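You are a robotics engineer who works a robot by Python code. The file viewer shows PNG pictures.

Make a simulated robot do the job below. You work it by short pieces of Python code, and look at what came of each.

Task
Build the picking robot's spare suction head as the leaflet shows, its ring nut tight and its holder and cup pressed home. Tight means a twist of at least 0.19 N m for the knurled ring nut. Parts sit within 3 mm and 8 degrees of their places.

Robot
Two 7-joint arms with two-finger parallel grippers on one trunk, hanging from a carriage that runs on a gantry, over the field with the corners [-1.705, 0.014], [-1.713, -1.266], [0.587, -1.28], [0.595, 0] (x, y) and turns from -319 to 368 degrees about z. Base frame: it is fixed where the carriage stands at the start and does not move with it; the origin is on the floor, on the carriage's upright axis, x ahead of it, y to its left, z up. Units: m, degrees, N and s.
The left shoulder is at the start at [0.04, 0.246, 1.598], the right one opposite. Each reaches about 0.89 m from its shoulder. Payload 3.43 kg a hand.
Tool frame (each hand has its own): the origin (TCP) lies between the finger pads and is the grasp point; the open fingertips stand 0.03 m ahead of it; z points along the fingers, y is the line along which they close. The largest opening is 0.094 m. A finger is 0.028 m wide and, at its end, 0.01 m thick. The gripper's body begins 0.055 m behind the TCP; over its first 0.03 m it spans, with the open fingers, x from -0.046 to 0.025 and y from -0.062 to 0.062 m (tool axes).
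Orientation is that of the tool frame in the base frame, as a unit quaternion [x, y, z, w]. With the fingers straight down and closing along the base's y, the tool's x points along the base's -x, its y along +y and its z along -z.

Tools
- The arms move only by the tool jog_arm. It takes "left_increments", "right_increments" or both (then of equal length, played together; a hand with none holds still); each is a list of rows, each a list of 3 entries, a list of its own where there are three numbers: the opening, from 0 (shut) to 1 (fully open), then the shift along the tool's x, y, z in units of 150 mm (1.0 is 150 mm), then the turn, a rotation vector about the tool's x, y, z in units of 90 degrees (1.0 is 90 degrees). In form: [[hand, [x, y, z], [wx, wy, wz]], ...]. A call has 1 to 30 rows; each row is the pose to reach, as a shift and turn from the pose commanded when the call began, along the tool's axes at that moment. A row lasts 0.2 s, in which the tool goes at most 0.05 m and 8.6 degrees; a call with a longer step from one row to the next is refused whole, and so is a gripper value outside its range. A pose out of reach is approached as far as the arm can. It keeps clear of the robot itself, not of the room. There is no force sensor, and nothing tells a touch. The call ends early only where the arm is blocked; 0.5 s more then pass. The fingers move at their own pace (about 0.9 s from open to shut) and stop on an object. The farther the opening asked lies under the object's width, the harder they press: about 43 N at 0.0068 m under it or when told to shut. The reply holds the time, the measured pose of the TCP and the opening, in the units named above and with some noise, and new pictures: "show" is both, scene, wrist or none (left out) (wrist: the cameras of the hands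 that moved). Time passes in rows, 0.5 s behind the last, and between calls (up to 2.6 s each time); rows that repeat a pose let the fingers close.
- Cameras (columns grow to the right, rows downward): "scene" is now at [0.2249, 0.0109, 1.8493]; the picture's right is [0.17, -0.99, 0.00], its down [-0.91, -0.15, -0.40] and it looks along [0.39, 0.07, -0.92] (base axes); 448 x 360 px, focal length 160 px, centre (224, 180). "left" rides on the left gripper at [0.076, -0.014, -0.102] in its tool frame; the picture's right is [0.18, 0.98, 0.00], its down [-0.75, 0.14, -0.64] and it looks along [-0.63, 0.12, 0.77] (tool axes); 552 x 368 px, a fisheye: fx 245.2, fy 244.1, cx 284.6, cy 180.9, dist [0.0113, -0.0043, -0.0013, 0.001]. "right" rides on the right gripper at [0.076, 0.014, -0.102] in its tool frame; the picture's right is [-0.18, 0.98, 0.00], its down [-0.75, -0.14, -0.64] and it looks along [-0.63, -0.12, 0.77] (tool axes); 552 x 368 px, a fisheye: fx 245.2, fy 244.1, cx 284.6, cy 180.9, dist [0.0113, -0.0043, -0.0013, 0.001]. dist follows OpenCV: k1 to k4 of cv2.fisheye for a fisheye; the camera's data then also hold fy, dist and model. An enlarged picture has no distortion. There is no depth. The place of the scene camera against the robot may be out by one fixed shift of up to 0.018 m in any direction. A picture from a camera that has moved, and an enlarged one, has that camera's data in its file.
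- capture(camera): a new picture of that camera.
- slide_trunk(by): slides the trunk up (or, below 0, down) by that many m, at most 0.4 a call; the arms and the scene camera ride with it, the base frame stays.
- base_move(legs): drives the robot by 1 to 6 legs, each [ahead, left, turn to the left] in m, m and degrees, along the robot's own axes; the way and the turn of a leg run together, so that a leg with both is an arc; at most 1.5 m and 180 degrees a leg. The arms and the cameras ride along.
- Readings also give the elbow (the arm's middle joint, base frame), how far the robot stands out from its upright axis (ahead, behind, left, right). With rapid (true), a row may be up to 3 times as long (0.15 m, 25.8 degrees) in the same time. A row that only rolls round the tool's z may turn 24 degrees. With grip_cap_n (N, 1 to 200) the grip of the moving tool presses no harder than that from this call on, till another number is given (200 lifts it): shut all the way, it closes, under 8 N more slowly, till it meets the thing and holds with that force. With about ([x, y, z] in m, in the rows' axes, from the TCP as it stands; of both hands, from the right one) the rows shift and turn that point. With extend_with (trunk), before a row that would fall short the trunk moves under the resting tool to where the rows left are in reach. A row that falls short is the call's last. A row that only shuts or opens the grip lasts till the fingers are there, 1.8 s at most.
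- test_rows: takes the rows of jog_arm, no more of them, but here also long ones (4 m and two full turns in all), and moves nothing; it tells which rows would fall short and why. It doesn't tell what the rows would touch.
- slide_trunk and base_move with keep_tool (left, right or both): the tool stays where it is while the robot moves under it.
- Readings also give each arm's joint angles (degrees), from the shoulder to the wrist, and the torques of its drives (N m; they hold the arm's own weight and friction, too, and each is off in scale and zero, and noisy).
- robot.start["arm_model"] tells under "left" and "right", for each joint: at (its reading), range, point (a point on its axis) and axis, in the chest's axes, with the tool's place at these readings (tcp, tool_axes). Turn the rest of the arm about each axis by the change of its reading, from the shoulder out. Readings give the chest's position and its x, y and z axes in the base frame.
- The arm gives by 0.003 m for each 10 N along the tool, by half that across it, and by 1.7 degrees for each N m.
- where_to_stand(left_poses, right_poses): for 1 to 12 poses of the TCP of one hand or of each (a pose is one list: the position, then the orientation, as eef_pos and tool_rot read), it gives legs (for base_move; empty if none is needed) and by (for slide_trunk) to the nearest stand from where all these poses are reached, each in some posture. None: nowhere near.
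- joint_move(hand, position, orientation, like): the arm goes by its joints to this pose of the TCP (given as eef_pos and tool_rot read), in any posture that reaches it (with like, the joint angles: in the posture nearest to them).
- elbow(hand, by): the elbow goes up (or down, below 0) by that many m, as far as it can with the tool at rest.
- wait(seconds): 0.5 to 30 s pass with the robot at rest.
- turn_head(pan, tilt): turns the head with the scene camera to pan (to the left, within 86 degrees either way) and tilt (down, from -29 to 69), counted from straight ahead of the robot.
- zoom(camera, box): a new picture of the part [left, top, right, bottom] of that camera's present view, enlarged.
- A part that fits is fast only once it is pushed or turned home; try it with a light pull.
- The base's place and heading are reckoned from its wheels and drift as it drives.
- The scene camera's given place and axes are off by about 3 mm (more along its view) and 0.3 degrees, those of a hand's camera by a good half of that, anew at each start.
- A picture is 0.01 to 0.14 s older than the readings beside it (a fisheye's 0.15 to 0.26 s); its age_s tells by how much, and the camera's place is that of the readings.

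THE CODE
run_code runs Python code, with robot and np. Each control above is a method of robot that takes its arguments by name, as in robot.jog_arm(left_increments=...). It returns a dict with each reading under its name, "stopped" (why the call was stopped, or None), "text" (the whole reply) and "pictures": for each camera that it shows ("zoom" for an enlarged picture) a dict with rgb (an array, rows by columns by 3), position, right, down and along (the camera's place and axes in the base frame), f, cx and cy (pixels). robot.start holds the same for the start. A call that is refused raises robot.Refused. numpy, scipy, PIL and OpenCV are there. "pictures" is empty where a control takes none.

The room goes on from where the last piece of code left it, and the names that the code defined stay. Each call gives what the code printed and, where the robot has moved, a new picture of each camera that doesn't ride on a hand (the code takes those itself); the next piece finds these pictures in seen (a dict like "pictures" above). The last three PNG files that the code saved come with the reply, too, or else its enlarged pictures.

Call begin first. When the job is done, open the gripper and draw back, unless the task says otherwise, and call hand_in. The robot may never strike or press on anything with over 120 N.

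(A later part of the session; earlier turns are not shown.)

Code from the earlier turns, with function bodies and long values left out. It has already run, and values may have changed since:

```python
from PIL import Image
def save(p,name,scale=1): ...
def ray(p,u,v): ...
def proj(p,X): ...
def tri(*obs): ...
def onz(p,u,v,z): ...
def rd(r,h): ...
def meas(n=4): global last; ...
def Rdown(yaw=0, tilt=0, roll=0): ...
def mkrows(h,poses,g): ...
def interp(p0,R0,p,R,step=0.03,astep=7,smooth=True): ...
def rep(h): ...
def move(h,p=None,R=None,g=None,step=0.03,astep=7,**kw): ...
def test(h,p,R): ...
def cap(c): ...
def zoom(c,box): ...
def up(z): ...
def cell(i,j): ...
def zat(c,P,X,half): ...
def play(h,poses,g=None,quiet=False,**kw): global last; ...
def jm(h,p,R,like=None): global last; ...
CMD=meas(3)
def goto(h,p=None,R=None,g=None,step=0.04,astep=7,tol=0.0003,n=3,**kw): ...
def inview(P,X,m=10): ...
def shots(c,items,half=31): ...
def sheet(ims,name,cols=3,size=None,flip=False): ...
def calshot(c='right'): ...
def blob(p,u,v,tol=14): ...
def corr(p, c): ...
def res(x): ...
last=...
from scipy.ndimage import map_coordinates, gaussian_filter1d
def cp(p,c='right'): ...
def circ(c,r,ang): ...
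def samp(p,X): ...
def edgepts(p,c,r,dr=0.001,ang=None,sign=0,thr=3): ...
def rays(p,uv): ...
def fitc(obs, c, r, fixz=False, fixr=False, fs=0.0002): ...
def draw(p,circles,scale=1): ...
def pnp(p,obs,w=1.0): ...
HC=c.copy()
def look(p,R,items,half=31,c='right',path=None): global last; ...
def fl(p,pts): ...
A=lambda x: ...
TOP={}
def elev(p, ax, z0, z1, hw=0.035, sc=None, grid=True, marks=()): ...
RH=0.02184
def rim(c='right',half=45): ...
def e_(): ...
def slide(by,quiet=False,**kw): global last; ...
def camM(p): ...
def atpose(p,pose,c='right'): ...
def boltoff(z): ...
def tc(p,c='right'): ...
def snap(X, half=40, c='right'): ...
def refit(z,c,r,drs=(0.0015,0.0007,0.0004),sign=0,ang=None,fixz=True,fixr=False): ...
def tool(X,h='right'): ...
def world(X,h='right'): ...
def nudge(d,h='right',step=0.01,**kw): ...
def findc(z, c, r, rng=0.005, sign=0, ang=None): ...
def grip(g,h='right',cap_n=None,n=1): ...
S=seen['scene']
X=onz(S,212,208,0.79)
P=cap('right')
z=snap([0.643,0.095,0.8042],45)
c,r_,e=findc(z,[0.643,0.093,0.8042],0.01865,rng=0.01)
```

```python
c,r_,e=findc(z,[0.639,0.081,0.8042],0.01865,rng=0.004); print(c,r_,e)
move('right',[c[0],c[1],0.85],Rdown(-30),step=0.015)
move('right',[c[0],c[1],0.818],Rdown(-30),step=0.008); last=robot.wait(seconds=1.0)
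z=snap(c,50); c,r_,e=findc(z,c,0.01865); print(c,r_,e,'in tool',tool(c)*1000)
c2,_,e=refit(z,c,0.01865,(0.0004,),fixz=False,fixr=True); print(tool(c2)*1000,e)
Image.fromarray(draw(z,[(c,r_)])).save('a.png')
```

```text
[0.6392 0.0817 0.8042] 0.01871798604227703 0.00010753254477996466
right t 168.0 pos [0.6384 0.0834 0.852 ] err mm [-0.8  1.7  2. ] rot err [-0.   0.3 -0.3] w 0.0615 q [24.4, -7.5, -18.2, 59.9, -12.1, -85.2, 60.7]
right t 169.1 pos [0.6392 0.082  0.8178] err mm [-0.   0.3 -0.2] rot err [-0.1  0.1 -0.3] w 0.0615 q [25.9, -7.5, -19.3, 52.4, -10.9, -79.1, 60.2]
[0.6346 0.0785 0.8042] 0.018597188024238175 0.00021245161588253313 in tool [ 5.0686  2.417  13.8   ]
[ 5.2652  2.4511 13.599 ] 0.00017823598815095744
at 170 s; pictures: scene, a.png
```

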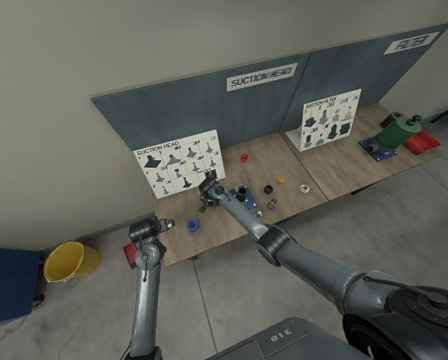

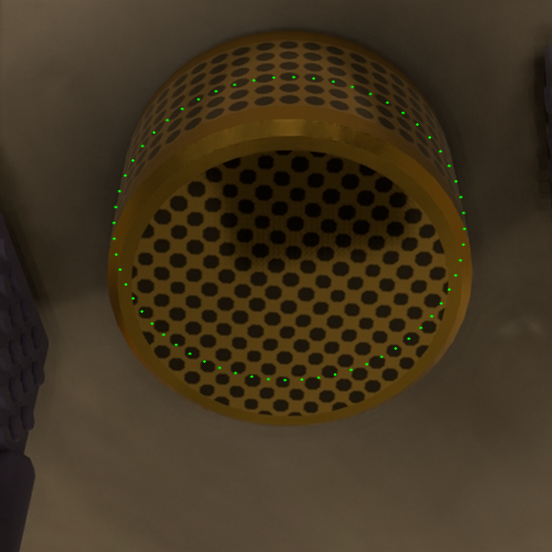

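```python
c,r_,e=fitc([(z,A([(118,281),(461,275),(292,135),(290,425)]))],[0.639,0.082,0.8042],0.01865,fixz=True,fs=0.001); print(c,r_,tool(c)*1000)
def toolsnap(Xt,half=50): return snap(world(Xt),half)
ims=[]
grip(0.0,cap_n=20,n=3); ims.append(toolsnap([0,0,0.02],60))
last=robot.wait(seconds=2); print(last['right_grip_width']); ims.append(toolsnap([0,0,0.02],60))
nudge([0,0,0.004],step=0.002); print(last['right_grip_width']); ims.append(toolsnap([0,0,0.02],60))
last=robot.wait(seconds=3); print(last['right_grip_width']); ims.append(toolsnap([0,0,0.02],60))
sheet(ims,'a.png',cols=2)
```

```text
[0.6388 0.0835 0.8042] 0.018826969724521175 [-1.2982  1.2644 13.8   ]
grip 0.0374 t 172.3
0.0374
0.0374
0.0374
at 178 s; pictures: scene, a.png
```

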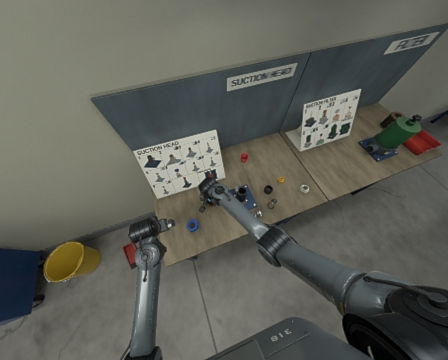

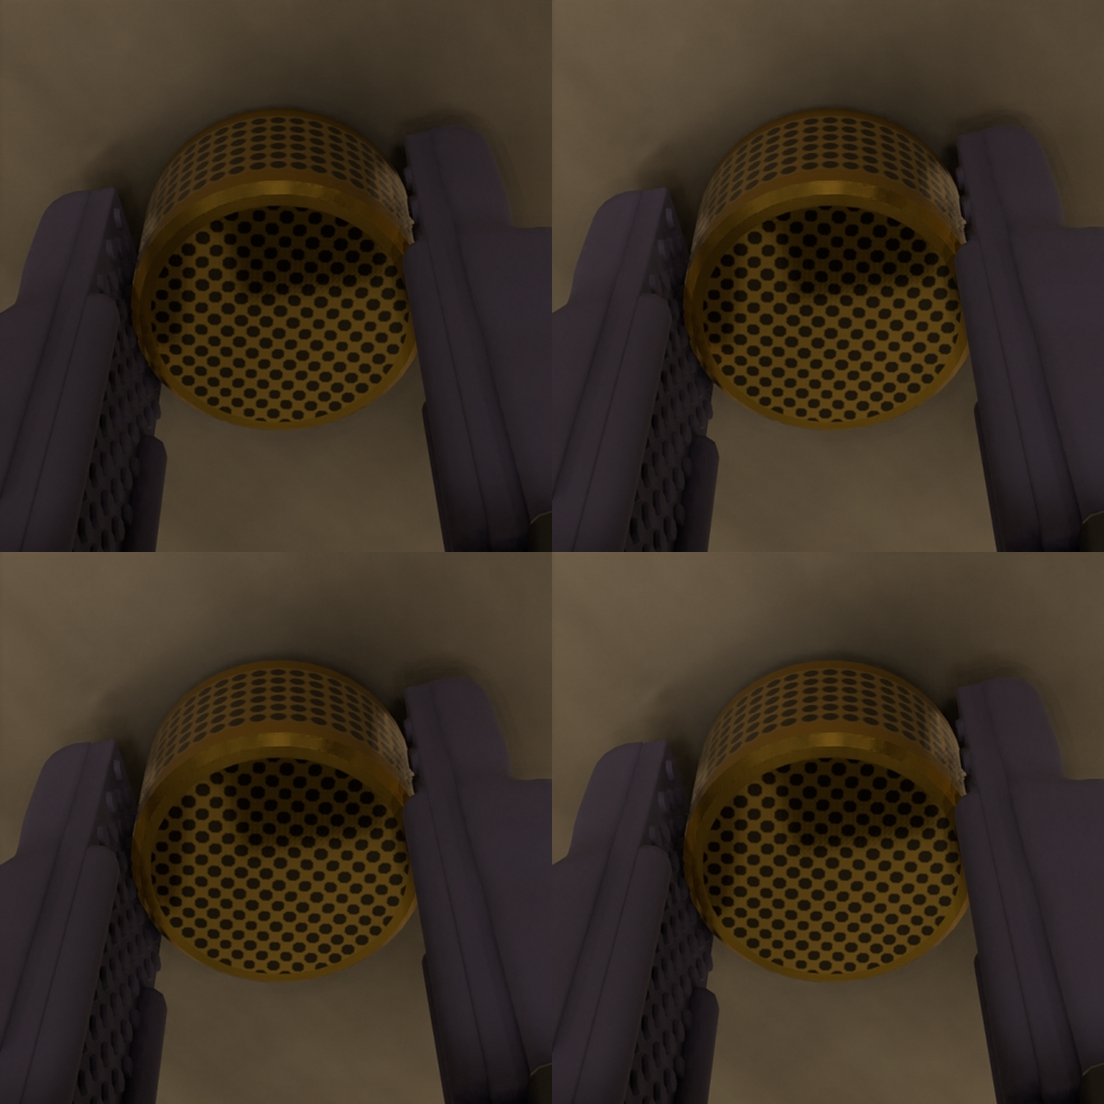

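```python
ims=[]
def chk(tag):
    ims.append(toolsnap([0,0,0.02],60)); print(tag,last['right_grip_width'])
    if last['right_grip_width']<0.03: raise RuntimeError('lost')
try:
    slide(0.004); chk('slide')
    nudge([0,0,0.006],step=0.003); chk('up')
    slide(0.015); chk('slide')
    nudge([0,0,0.02],step=0.007); chk('up')
finally:
    sheet(ims,'a.png',cols=2)
```

```text
slide 0.004 t 178.9 R [0.6382, 0.0834, 0.8266] chest [0.5691, -0.4497, 1.3967] [25.5, -7.7, -19.1, 53.6, -9.6, -80.0, 58.9]
slide 0.0374
up 0.0374
slide 0.015 t 180.5 R [0.639, 0.0828, 0.8462] chest [0.5684, -0.4508, 1.4106] [25.1, -7.5, -18.8, 55.6, -10.4, -81.5, 59.5]
slide 0.0374
up 0.0374
at 181 s; pictures: scene, a.png
```

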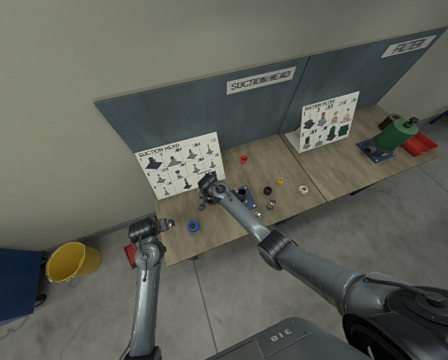

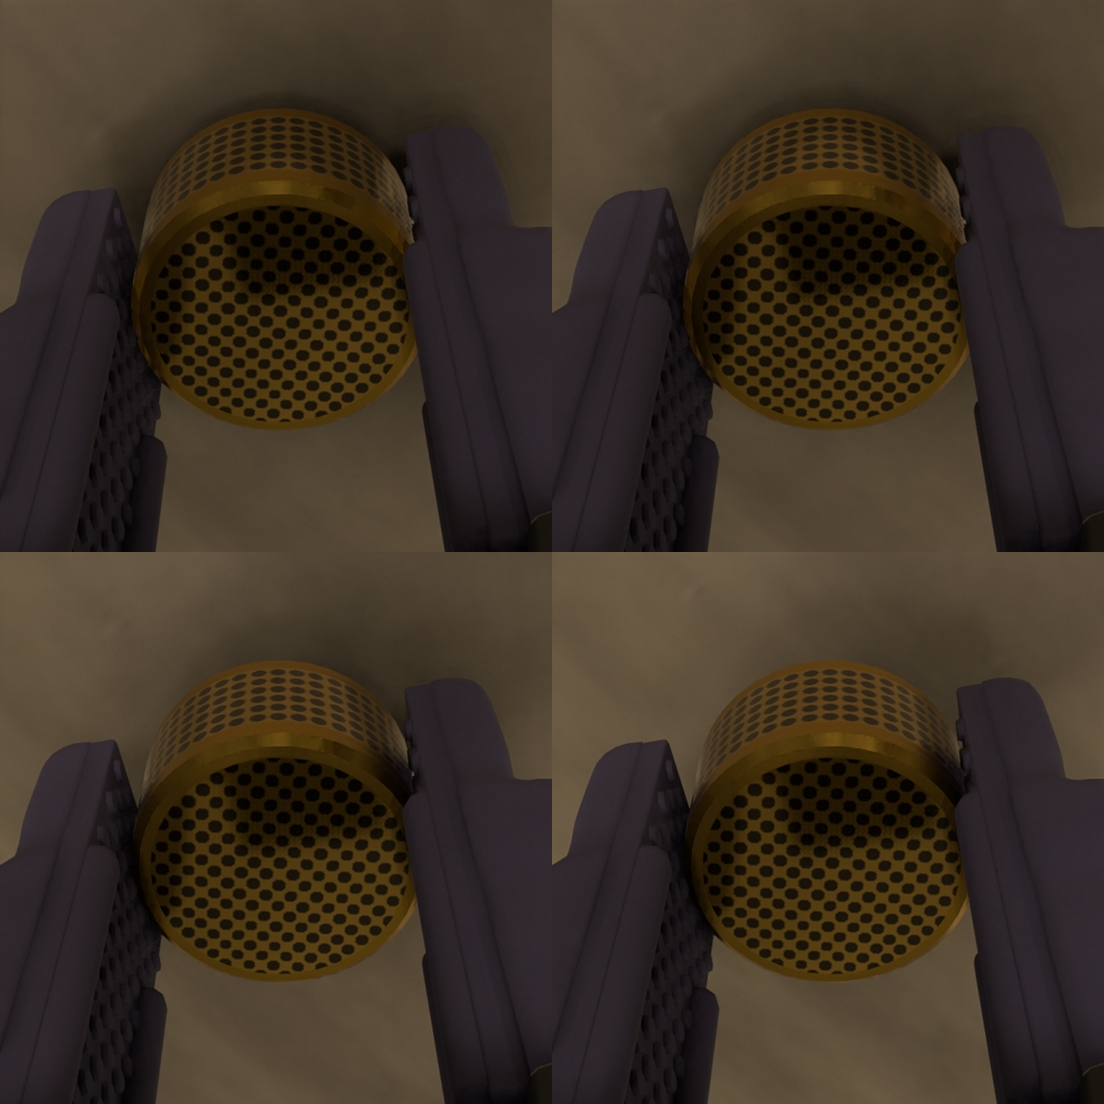

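```python
ims=[]
try:
    slide(0.035); chk('slide'); slide(0.035); chk('slide')
    nudge([0,0,0.04],step=0.01); chk('up')
    move('right',[0.805,0.048,0.973],Rdown(0),step=0.015,astep=3); chk('over')
finally:
    sheet(ims,'a.png',cols=2)
CMD['left']=rd(last,'left'); print(CMD['left'][0])
move('left',[0.50,0.02,1.0],Rdown(-60,35))
move('left',[0.63,0.04,0.97],Rdown(-90,55))
P=cap('left'); save(P,'b.png',2); save(zat('left',P,[0.805,0.048,0.92],45),'c.png')
```

```text
slide 0.035 t 182.6 R [0.6384, 0.0818, 0.8998] chest [0.5703, -0.4507, 1.4478] [24.0, -7.4, -18.3, 59.9, -11.3, -84.8, 59.9]
slide 0.0374
slide 0.035 t 183.6 R [0.6391, 0.0811, 0.9349] chest [0.57, -0.45, 1.4835] [24.0, -7.5, -18.3, 59.8, -10.5, -84.7, 59.2]
slide 0.0374
up 0.0374
right t 187.7 pos [0.8052 0.0468 0.9732] err mm [ 0.2 -1.2  0.2] rot err [ 0.1 -0.1 -0. ] w 0.0374 q [13.4, -1.8, 5.1, 81.8, -32.0, -95.8, 26.0]
over 0.0374
[0.3851 0.0057 1.0206]
left t 191.3 pos [0.4984 0.0203 0.9973] err mm [-1.6  0.3 -2.7] rot err [ 0.2  0.  -0.3] w 0.0942 q [5.7, 5.2, -5.5, 92.0, -66.1, -53.5, 15.2]
left t 192.9 pos [0.6296 0.0424 0.9719] err mm [-0.4  2.4  1.9] rot err [ 0.1 -0.2 -0.2] w 0.0942 q [26.5, -1.1, -13.7, 49.3, -69.5, -25.6, -14.5]
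at 193 s; pictures: scene, a.png, b.png, c.png
```

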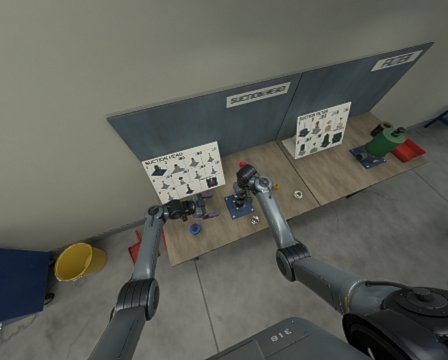

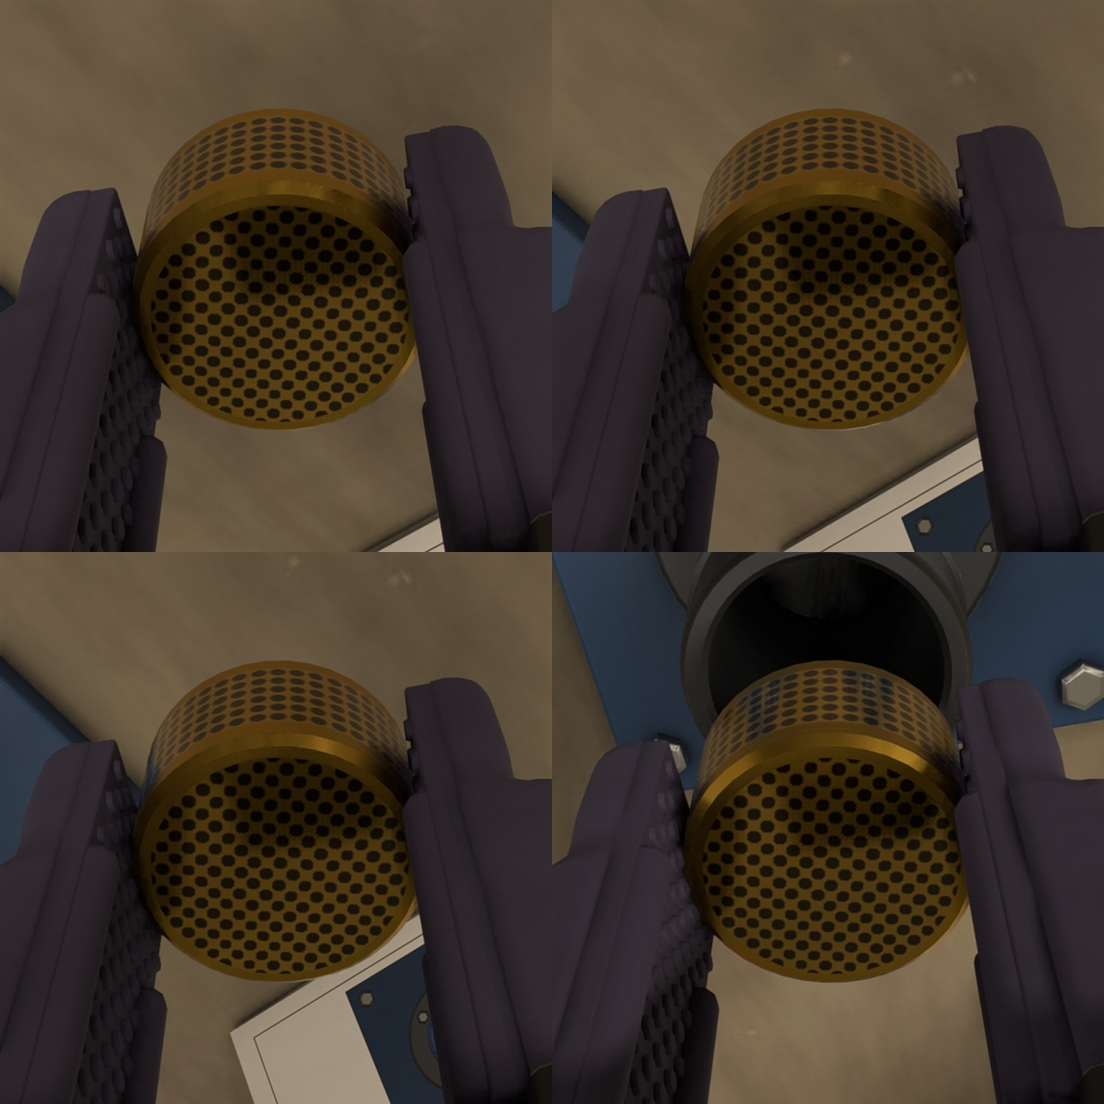

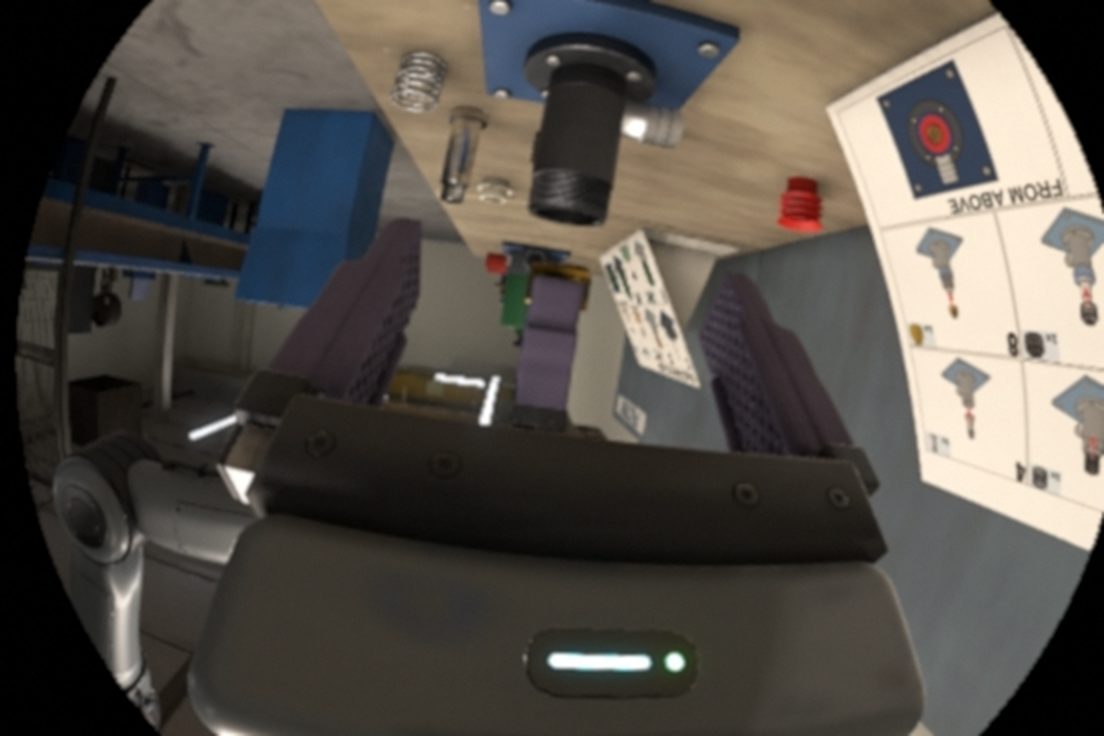

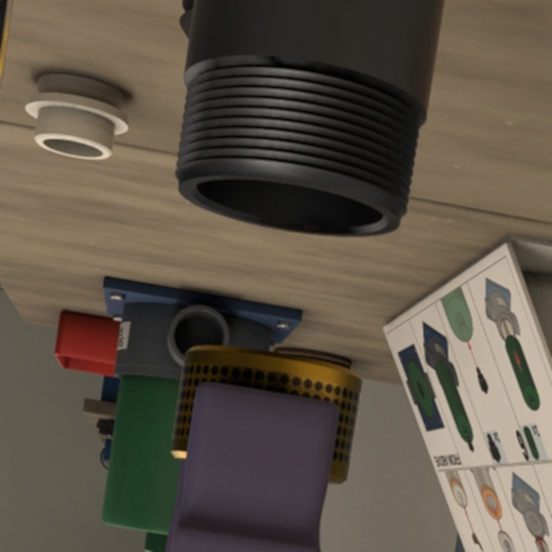

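```python
def sil(p,ax,z0,z1,r,rng=0.003,n=12):
    # sideways offset and half width of an upright cylinder between z0 and z1, from its outline
    o=np.array(p['position']); nn=np.array([ax[0]-o[0],ax[1]-o[1],0]); D=np.linalg.norm(nn); nn/=D; e=np.array([nn[1],-nn[0],0])
    out=[]
    for sg in (-1,1):
        s=sg*r+np.arange(-rng,rng+1e-9,0.00005); zz=np.linspace(z0,z1,n)
        X=np.array([ax[0],ax[1],0])+s[None,:,None]*e+zz[:,None,None]*np.array([0,0,1.])
        I=np.sqrt(np.nan_to_num(samp(p,X)).clip(0,255)); g=np.linalg.norm(gaussian_filter1d(I,2.5,axis=1,order=1),axis=2)
        g=np.minimum(g,np.percentile(g,98)).mean(0); out.append(s[np.argmax(g)])
    return (out[0]+out[1])/2,(out[1]-out[0])/2,e
def lshot(zc,half=40):
    P=cap('left'); return cp(zat('left',P,[HC[0],HC[1],zc],half),'left')
def rimfit(z,c0=None,ang=None):
    c0=HC if c0 is None else c0
    return findc(z,c0,0.0247,rng=0.005,ang=ang)
nudge([0,0,-0.025],step=0.008); last=robot.wait(seconds=1)
zl=lshot(0.905); zr=snap([HC[0],HC[1],0.91],55)
print('house',sil(zl,HC,0.860,0.875,0.026),'part',sil(zl,HC,0.912,0.93,0.0198,rng=0.005))
sheet([elev(zl,HC,0.865,0.945,hw=0.04),elev(zr,HC,0.865,0.945,hw=0.04),draw(zr,[(HC,RH)])],'a.png')
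```

```text
house (np.float64(-0.001374999999999996), np.float64(0.026424999999999997), array([ 0.0696, -0.9976,  0.    ])) part (np.float64(-0.002225000000000017), np.float64(0.019475000000000006), array([ 0.0696, -0.9976,  0.    ]))
at 195 s; pictures: scene, a.png
```

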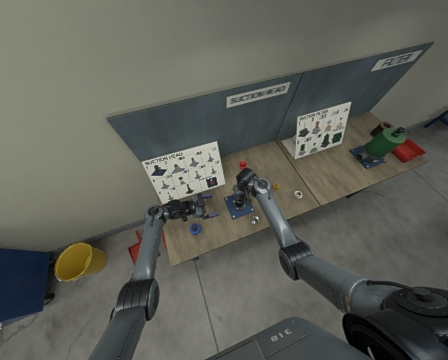

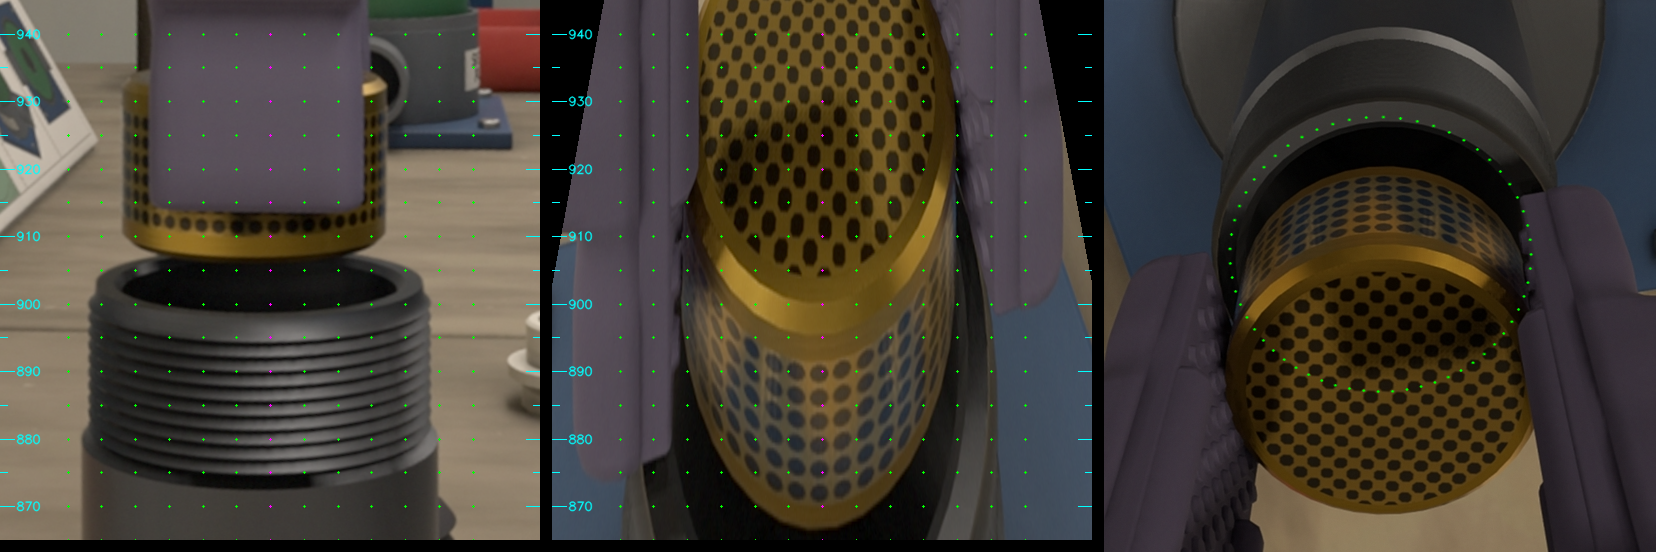

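```python
NEAR=np.radians(np.linspace(-150,-30,49))
def arc(z,c,r,rng=0.003,sign=0,ang=NEAR):
    ang=A(ang); gs=np.arange(-rng,rng+1e-9,0.0002); DX,DY=np.meshgrid(gs,gs); D=np.stack([DX.ravel(),DY.ravel(),0*DX.ravel()],-1)
    a=np.sqrt(samp(z,circ(c,r+0.00025,ang)[None]+D[:,None])); b=np.sqrt(samp(z,circ(c,r-0.00025,ang)[None]+D[:,None]))
    g=np.linalg.norm(a-b,axis=2) if sign==0 else sign*(a-b).mean(2)*1.7
    sc=np.nan_to_num(np.clip(g,-1.5,1.5)).mean(1); c=A(c)+D[np.argmax(sc)]
    c,r,e=refit(z,c,r,(0.0004,0.0003),sign=sign,ang=ang,fixr=True); return c,e
def both_filter():
    zl=lshot(0.905); zr=snap([HC[0],HC[1],0.91],55)
    h=sil(zl,HC,0.860,0.875,0.0263); zb=CMD['right'][0][2]-0.039
    p=sil(zl,HC,zb+0.004,zb+0.02,0.0196,rng=0.004)
    ch,e1=arc(zr,[HC[0],HC[1],HC[2]],0.0244,sign=-1)
    cq,e2=arc(zr,world([-0.0013,0,0.0385]),0.0193,rng=0.002,sign=-1)
    print('left view: part-house y mm %.2f (r %.1f %.1f)'%(-(p[0]-h[0])*1000,h[1]*1000,p[1]*1000),' right view: part-house',np.round((cq-ch)*1000,2),'fit',round(e1*1000,2),round(e2*1000,2),'part in tool',np.round(tool(cq)*1000,2))
    sheet([elev(zl,HC,0.865,0.945,hw=0.04),draw(zr,[(ch,0.0244),(cq,0.0193)])],'a.png')
    return (cq-ch)[0],-(p[0]-h[0])
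print(both_filter())
```

```text
left view: part-house y mm 1.00 (r 26.4 19.3)  right view: part-house [0.71 0.61 7.23] fit 0.05 0.09 part in tool [-1.15 -0.02 38.5 ]
(np.float64(0.0007134543668207982), np.float64(0.001000000000000013))
at 195 s; pictures: a.png
```

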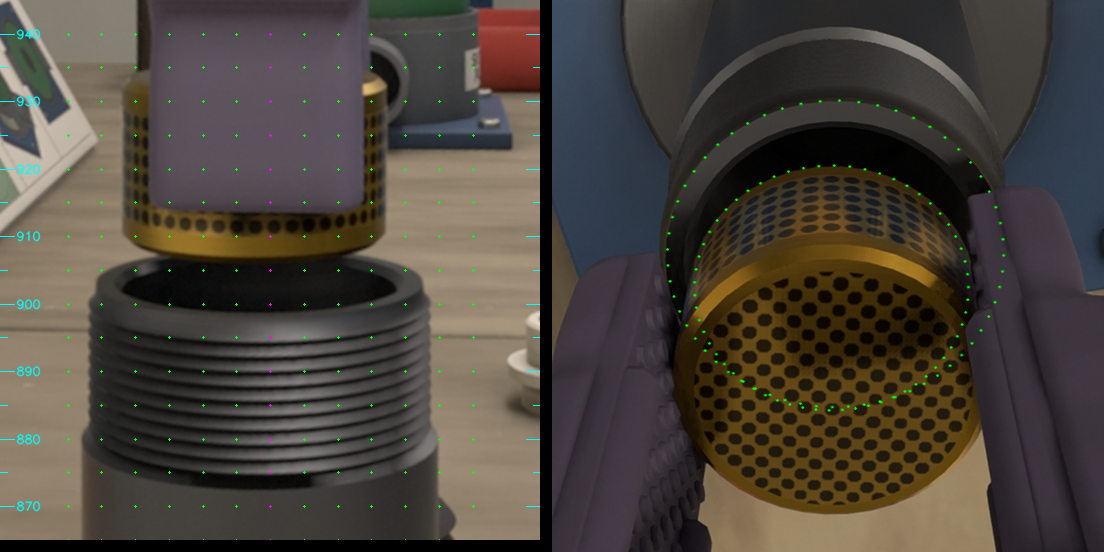

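```python
nudge([-0.0007,-0.0008,-0.003],step=0.002); last=robot.wait(seconds=1); dx,dy=both_filter()
nudge([-dx,-dy,-0.002],step=0.002); last=robot.wait(seconds=1); dx,dy=both_filter(); print(CMD['right'][0])
```

```text
left view: part-house y mm 0.28 (r 26.4 19.5)  right view: part-house [-0.82  0.04  4.23] fit 0.07 0.09 part in tool [-1.18 -0.01 38.5 ]
left view: part-house y mm 0.55 (r 26.4 19.5)  right view: part-house [-0.67 -0.02  2.23] fit 0.07 0.08 part in tool [-1.21 -0.08 38.5 ]
[0.8051 0.0469 0.943 ]
at 198 s; pictures: scene, a.png
```

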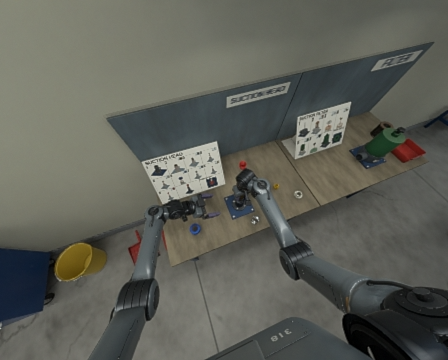

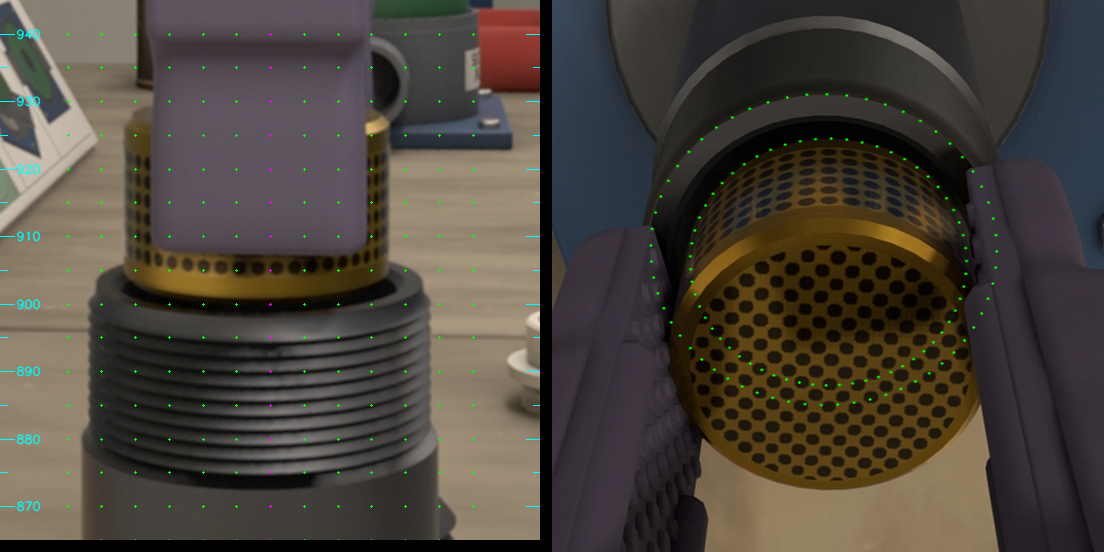

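```python
def pair(zc=0.905,z0=0.865,z1=0.945,half=55,lhalf=40):
    zl=lshot(zc,lhalf); zr=snap([HC[0],HC[1],zc+0.005],half); return [elev(zl,HC,z0,z1,hw=(z1-z0)/2),zr]
ims=[]
nudge([0.0005,-0.0002,-0.004],step=0.0015); ims+=pair()
nudge([0,0,-0.005],step=0.0015); ims+=pair(); rep('right')
sheet(ims,'a.png',cols=2)
```

```text
right t 200.4 pos [0.8072 0.0454 0.9334] err mm [ 1.6 -1.3 -0.6] rot err [ 0.1 -0.1 -0.1] w 0.0374 q [13.5, 1.2, 1.5, 75.4, -30.0, -88.6, 27.1]
at 200 s; pictures: scene, a.png
```

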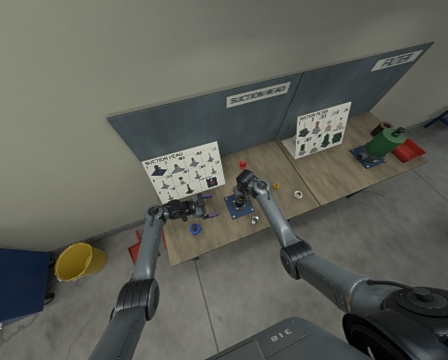

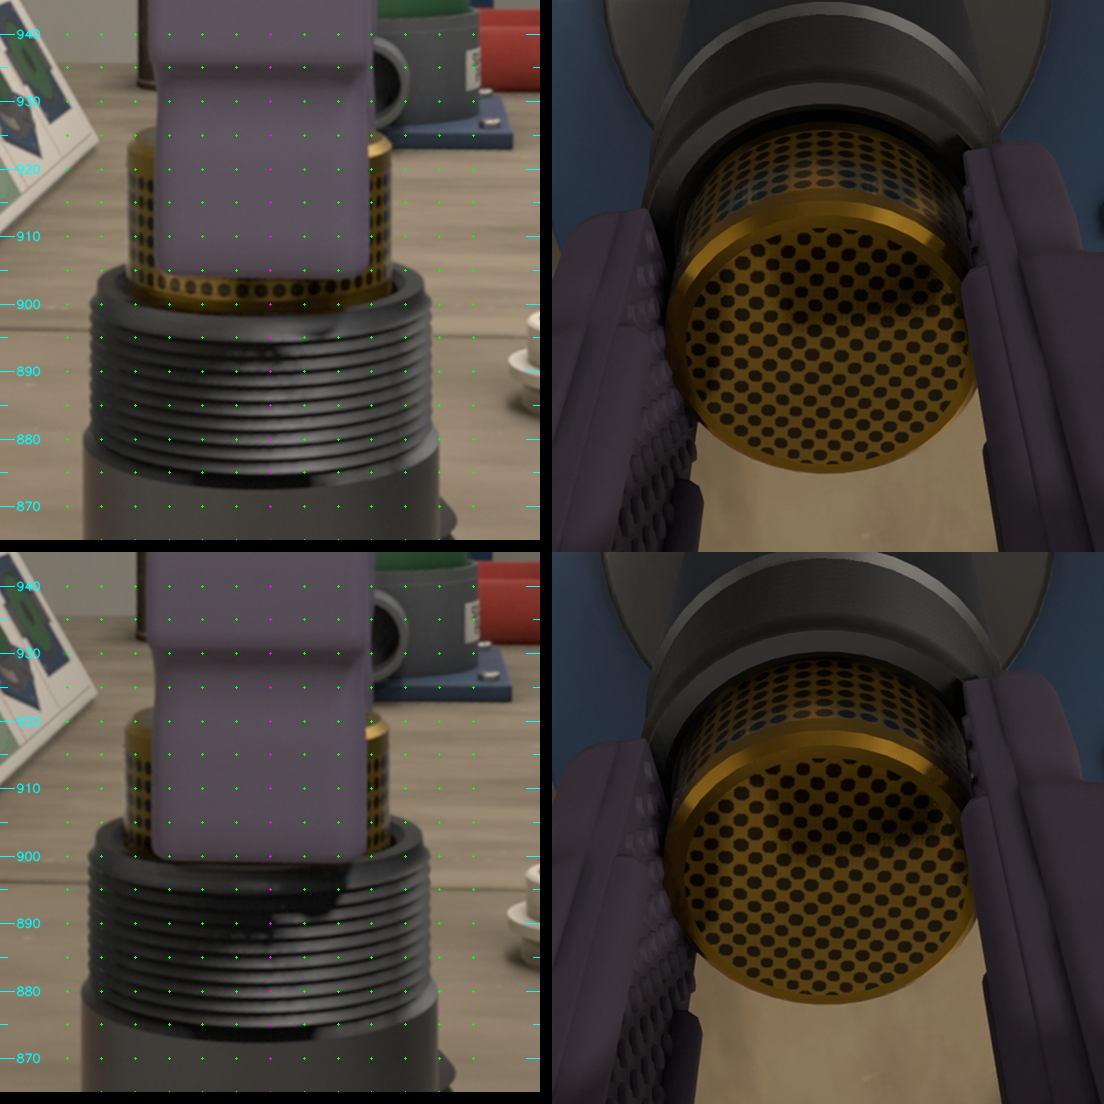

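```python
grip(0.45,n=2); last=robot.wait(seconds=1); ims=pair()
grip(0.7); nudge([0,0,0.03]); move('right',[0.805,0.085,1.0],Rdown(0))
z=snap([HC[0],HC[1],0.88],45); ims.append(z); zin=z
im=np.asarray(z['rgb']).astype(float); ims.append((255*(im/255)**0.5).astype(np.uint8))
sheet(ims,'a.png',cols=2)
```

```text
grip 0.0465 t 201.6
grip 0.0654 t 203.4
right t 205.3 pos [0.8047 0.0856 0.9995] err mm [-0.3  0.6 -0.5] rot err [-0.1 -0.1 -0.1] w 0.0654 q [20.2, -2.1, 5.4, 76.9, -30.2, -97.8, 24.5]
at 205 s; pictures: scene, a.png
```

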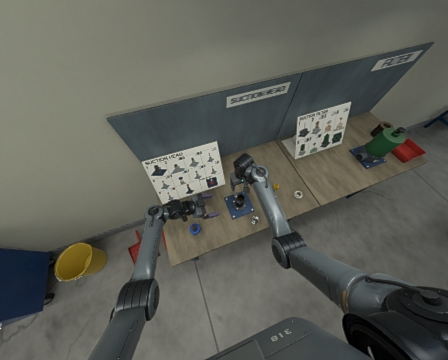

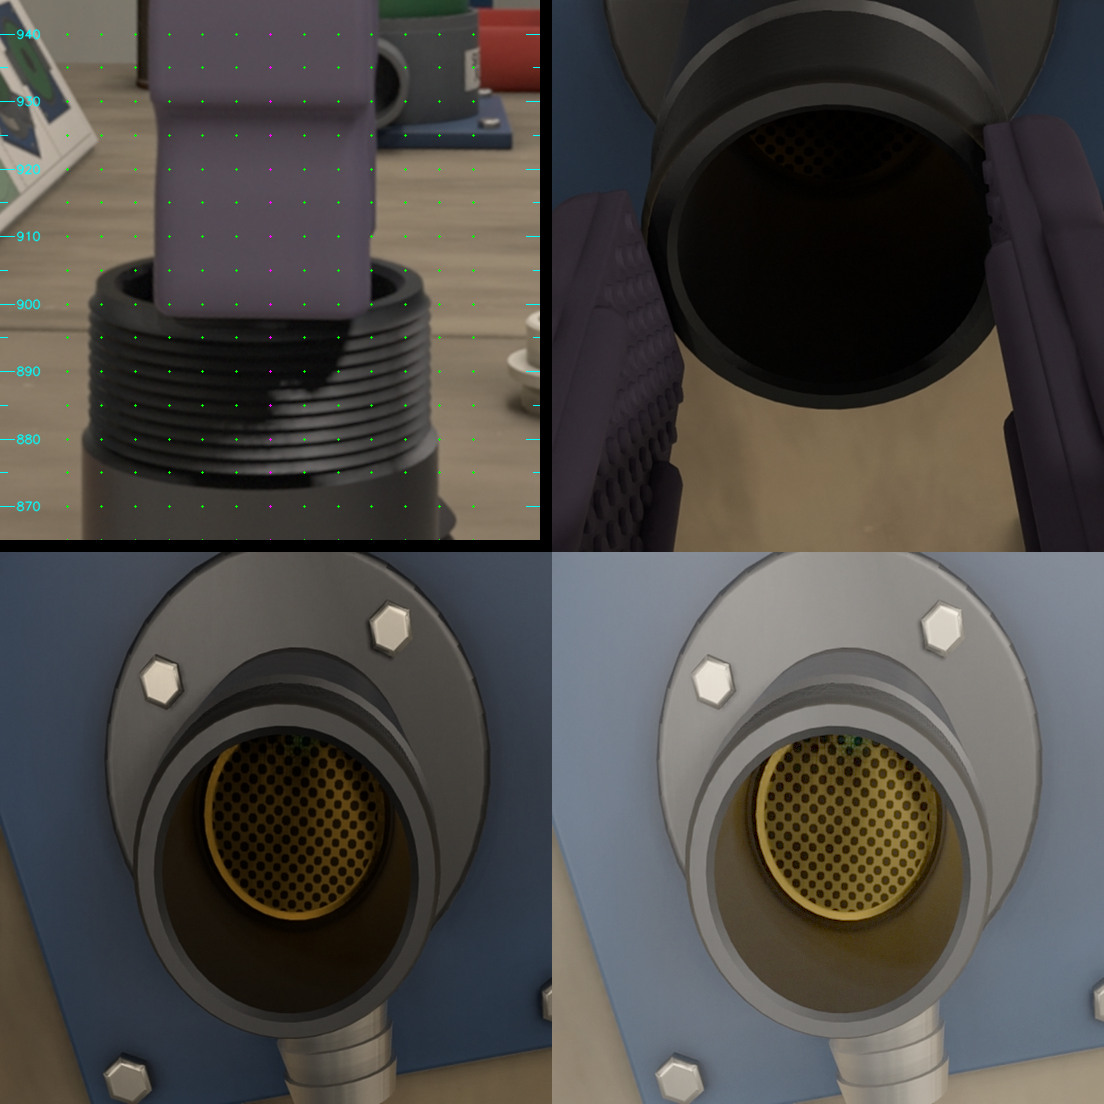

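```python
pts=A([(204,262),(386,262),(296,368),(230,336),(362,334),(219,196)])
print('filter top',fitc([(zin,pts)],[0.805,0.048,0.845],0.01865,fixr=True,fs=0.001))
print('rim',fitc([(zin,A([(153,315),(419,322),(287,174),(286,471)]))],HC,RH,fixr=True,fs=0.001))
SP=TOP['spring'][0].copy()
move('right',[SP[0],SP[1],0.97],Rdown(0),g=0.65)
print(test('right',[SP[0],SP[1],0.825],Rdown(0)))
move('right',[SP[0],SP[1],0.865],Rdown(0),step=0.02); last=robot.wait(seconds=0.6)
z=snap(SP,50); c,r_,e=findc(z,SP+[0,0,0.0005],0.019,rng=0.005,sign=-1); print(c,r_,e,tool(c)*1000)
Image.fromarray(draw(z,[(c,r_)])).save('a.png')
```

```text
filter top (array([0.8029, 0.0456, 0.8505]), 0.01865, np.float64(8.864104295748694e-05))
rim (array([0.8034, 0.0467, 0.9054]), 0.02184, np.float64(4.0566132325881715e-05))
right t 206.9 pos [ 0.8532 -0.0768  0.9691] err mm [ 0.7  2.3 -0.9] rot err [ 0.2 -0.  -0.1] w 0.0606 q [-5.6, -7.5, 18.1, 104.3, -39.8, -98.3, 19.5]
every row is in reach
right t 208.6 pos [ 0.8524 -0.0784  0.8655] err mm [-0.1  0.7  0.5] rot err [-0.1 -0.1 -0.1] w 0.0606 q [-6.0, 5.4, 5.2, 86.5, -32.7, -79.2, 26.5]
[ 0.8513 -0.08    0.8149] 0.01911936745066484 0.00016874303024732792 [ 0.8825  1.1838 50.1142]
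at 209 s; pictures: scene, a.png
```

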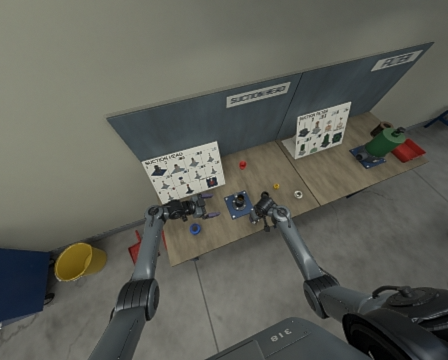

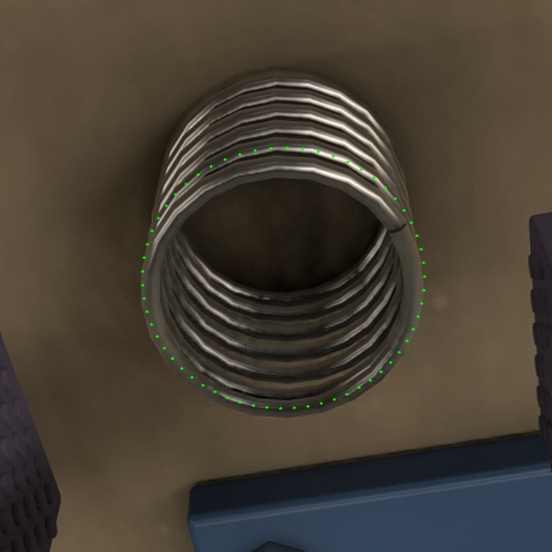

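```python
move('right',[0.8513,-0.0785,0.826],Rdown(0),step=0.008); last=robot.wait(seconds=0.8)
ims=[toolsnap([0,0,0.02],60)]
grip(0.0,cap_n=15,n=3); chk('grip')
nudge([0,0,0.005],step=0.002); chk('up')
last=robot.wait(seconds=2); nudge([0,0,0.01],step=0.004); chk('up')
sheet(ims,'a.png',cols=2)
```

```text
right t 210.5 pos [ 0.8527 -0.0782  0.8242] err mm [ 1.4  0.3 -1.8] rot err [ 0.1 -0.1 -0.2] w 0.0606 q [-4.0, 8.5, -0.1, 77.9, -27.9, -71.7, 26.4]
grip 0.037 t 213.9
grip 0.037
up 0.037
up 0.037
at 218 s; pictures: scene, a.png
```

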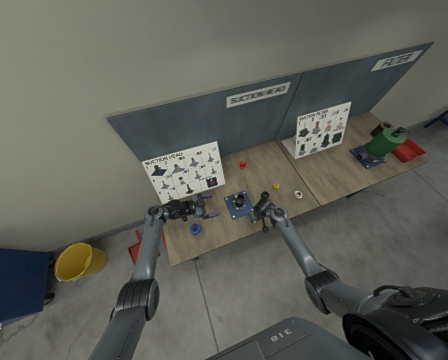

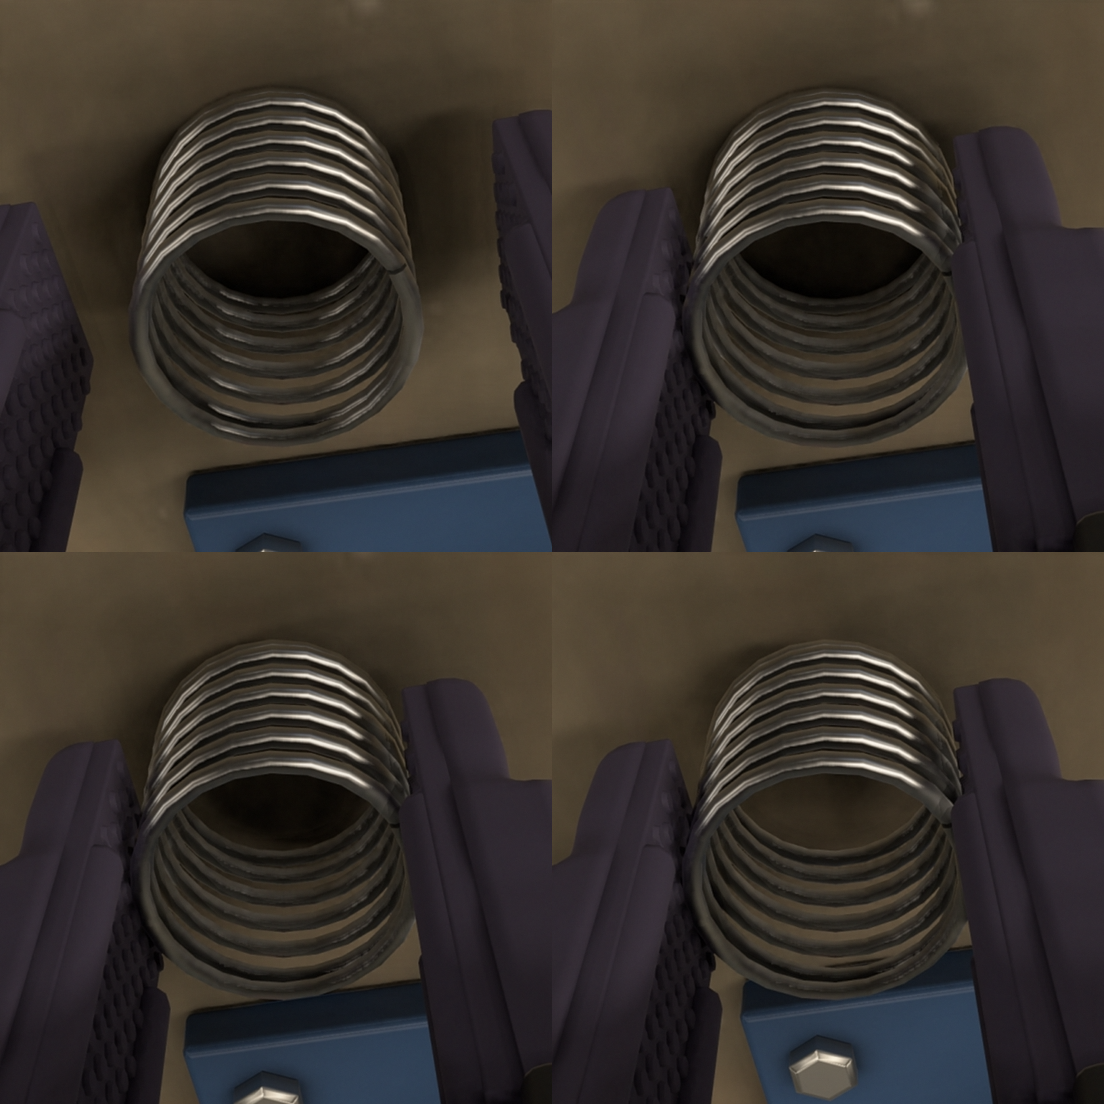

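```python
ims=[]
move('right',[0.8513,-0.0785,0.975],Rdown(0),step=0.015); chk('up')
move('right',[0.8052,0.0470,0.975],Rdown(0),step=0.015); chk('over')
move('right',[0.8052,0.0470,0.957],Rdown(0),step=0.006); last=robot.wait(seconds=1)
def both(zb,rp,sz=(0.004,0.02),xt=0.0,rs=None,show=True,z0=0.865,z1=0.945,sign=-1):
    # zb: the held part's lower edge along the tool; rp: its radius there
    rs=rs or rp
    zl=lshot((z0+z1)/2,40); zr=snap([HC[0],HC[1],0.91],55)
    h=sil(zl,HC,0.868,0.876,0.0263); zw=CMD['right'][0][2]-zb
    p=sil(zl,HC,zw+sz[0],zw+sz[1],rs,rng=0.004)
    ch,e1=arc(zr,HC,0.0244,sign=-1)
    cq,e2=arc(zr,world([xt,0,zb]),rp,rng=0.002,sign=sign)
    print('left view: part-house y mm %.2f (r %.1f %.1f)'%(-(p[0]-h[0])*1000,h[1]*1000,p[1]*1000),' right view: part-house',np.round((cq-ch)*1000,2),'fit',round(e1*1000,2),round(e2*1000,2),'part in tool',np.round(tool(cq)*1000,2))
    sheet([elev(zl,HC,z0,z1,hw=0.04),draw(zr,[(ch,0.0244),(cq,rp)])],'a.png')
    return (cq-ch)[0],-(p[0]-h[0])
dx,dy=both(0.046,0.019)
```

```text
right t 220.0 pos [ 0.8511 -0.0767  0.9742] err mm [-0.2  1.8 -0.8] rot err [ 0.2 -0.  -0. ] w 0.037 q [-5.2, -8.7, 19.2, 105.0, -42.6, -99.6, 21.0]
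up 0.037
right t 222.3 pos [0.807  0.0457 0.9738] err mm [ 1.8 -1.3 -1.2] rot err [ 0.1 -0.1 -0. ] w 0.037 q [13.5, -2.0, 6.0, 81.7, -34.9, -95.9, 28.3]
over 0.037
right t 223.3 pos [0.8046 0.0468 0.9553] err mm [-0.6 -0.2 -1.7] rot err [ 0.1 -0.1 -0.2] w 0.037 q [13.6, -0.5, 4.0, 78.7, -33.9, -92.6, 29.1]
left view: part-house y mm -1.25 (r 26.4 17.2)  right view: part-house [-1.1  -0.52  8.73] fit 0.07 0.09 part in tool [-0.92 -0.09 46.  ]
at 224 s; pictures: scene, a.png
```

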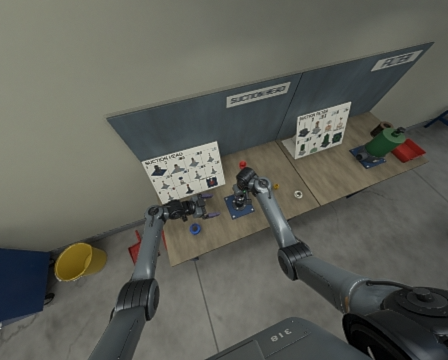

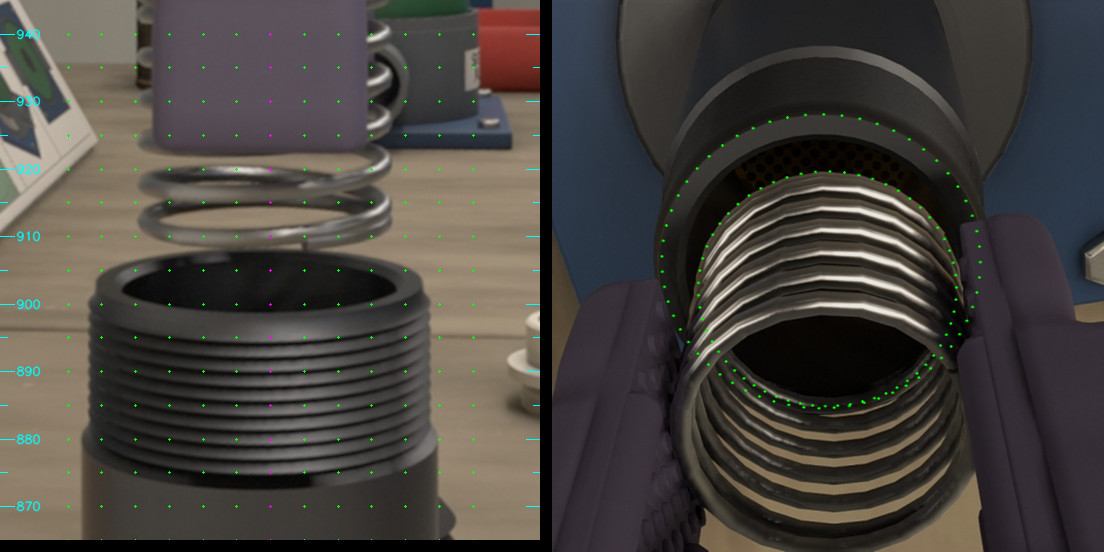

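```python
nudge([0.0010,0.0007,-0.005],step=0.002); last=robot.wait(seconds=0.8); dx,dy=both(0.046,0.019)
ims=[]
nudge([np.clip(-dx,-0.001,0.001)*0.6,0,-0.007],step=0.002); ims+=pair()
nudge([0,0,-0.010],step=0.002); ims+=pair(); rep('right')
sheet(ims,'b.png',cols=2)
```

```text
left view: part-house y mm 0.10 (r 26.4 16.9)  right view: part-house [1.29 1.28 3.73] fit 0.07 0.09 part in tool [-0.96 -0.06 46.  ]
right t 228.6 pos [0.8047 0.0481 0.9345] err mm [-0.9  0.4 -0.5] rot err [ 0.2 -0.  -0. ] w 0.037 q [14.1, 1.3, 1.8, 74.7, -32.6, -88.6, 29.5]
at 229 s; pictures: scene, a.png, b.png
```

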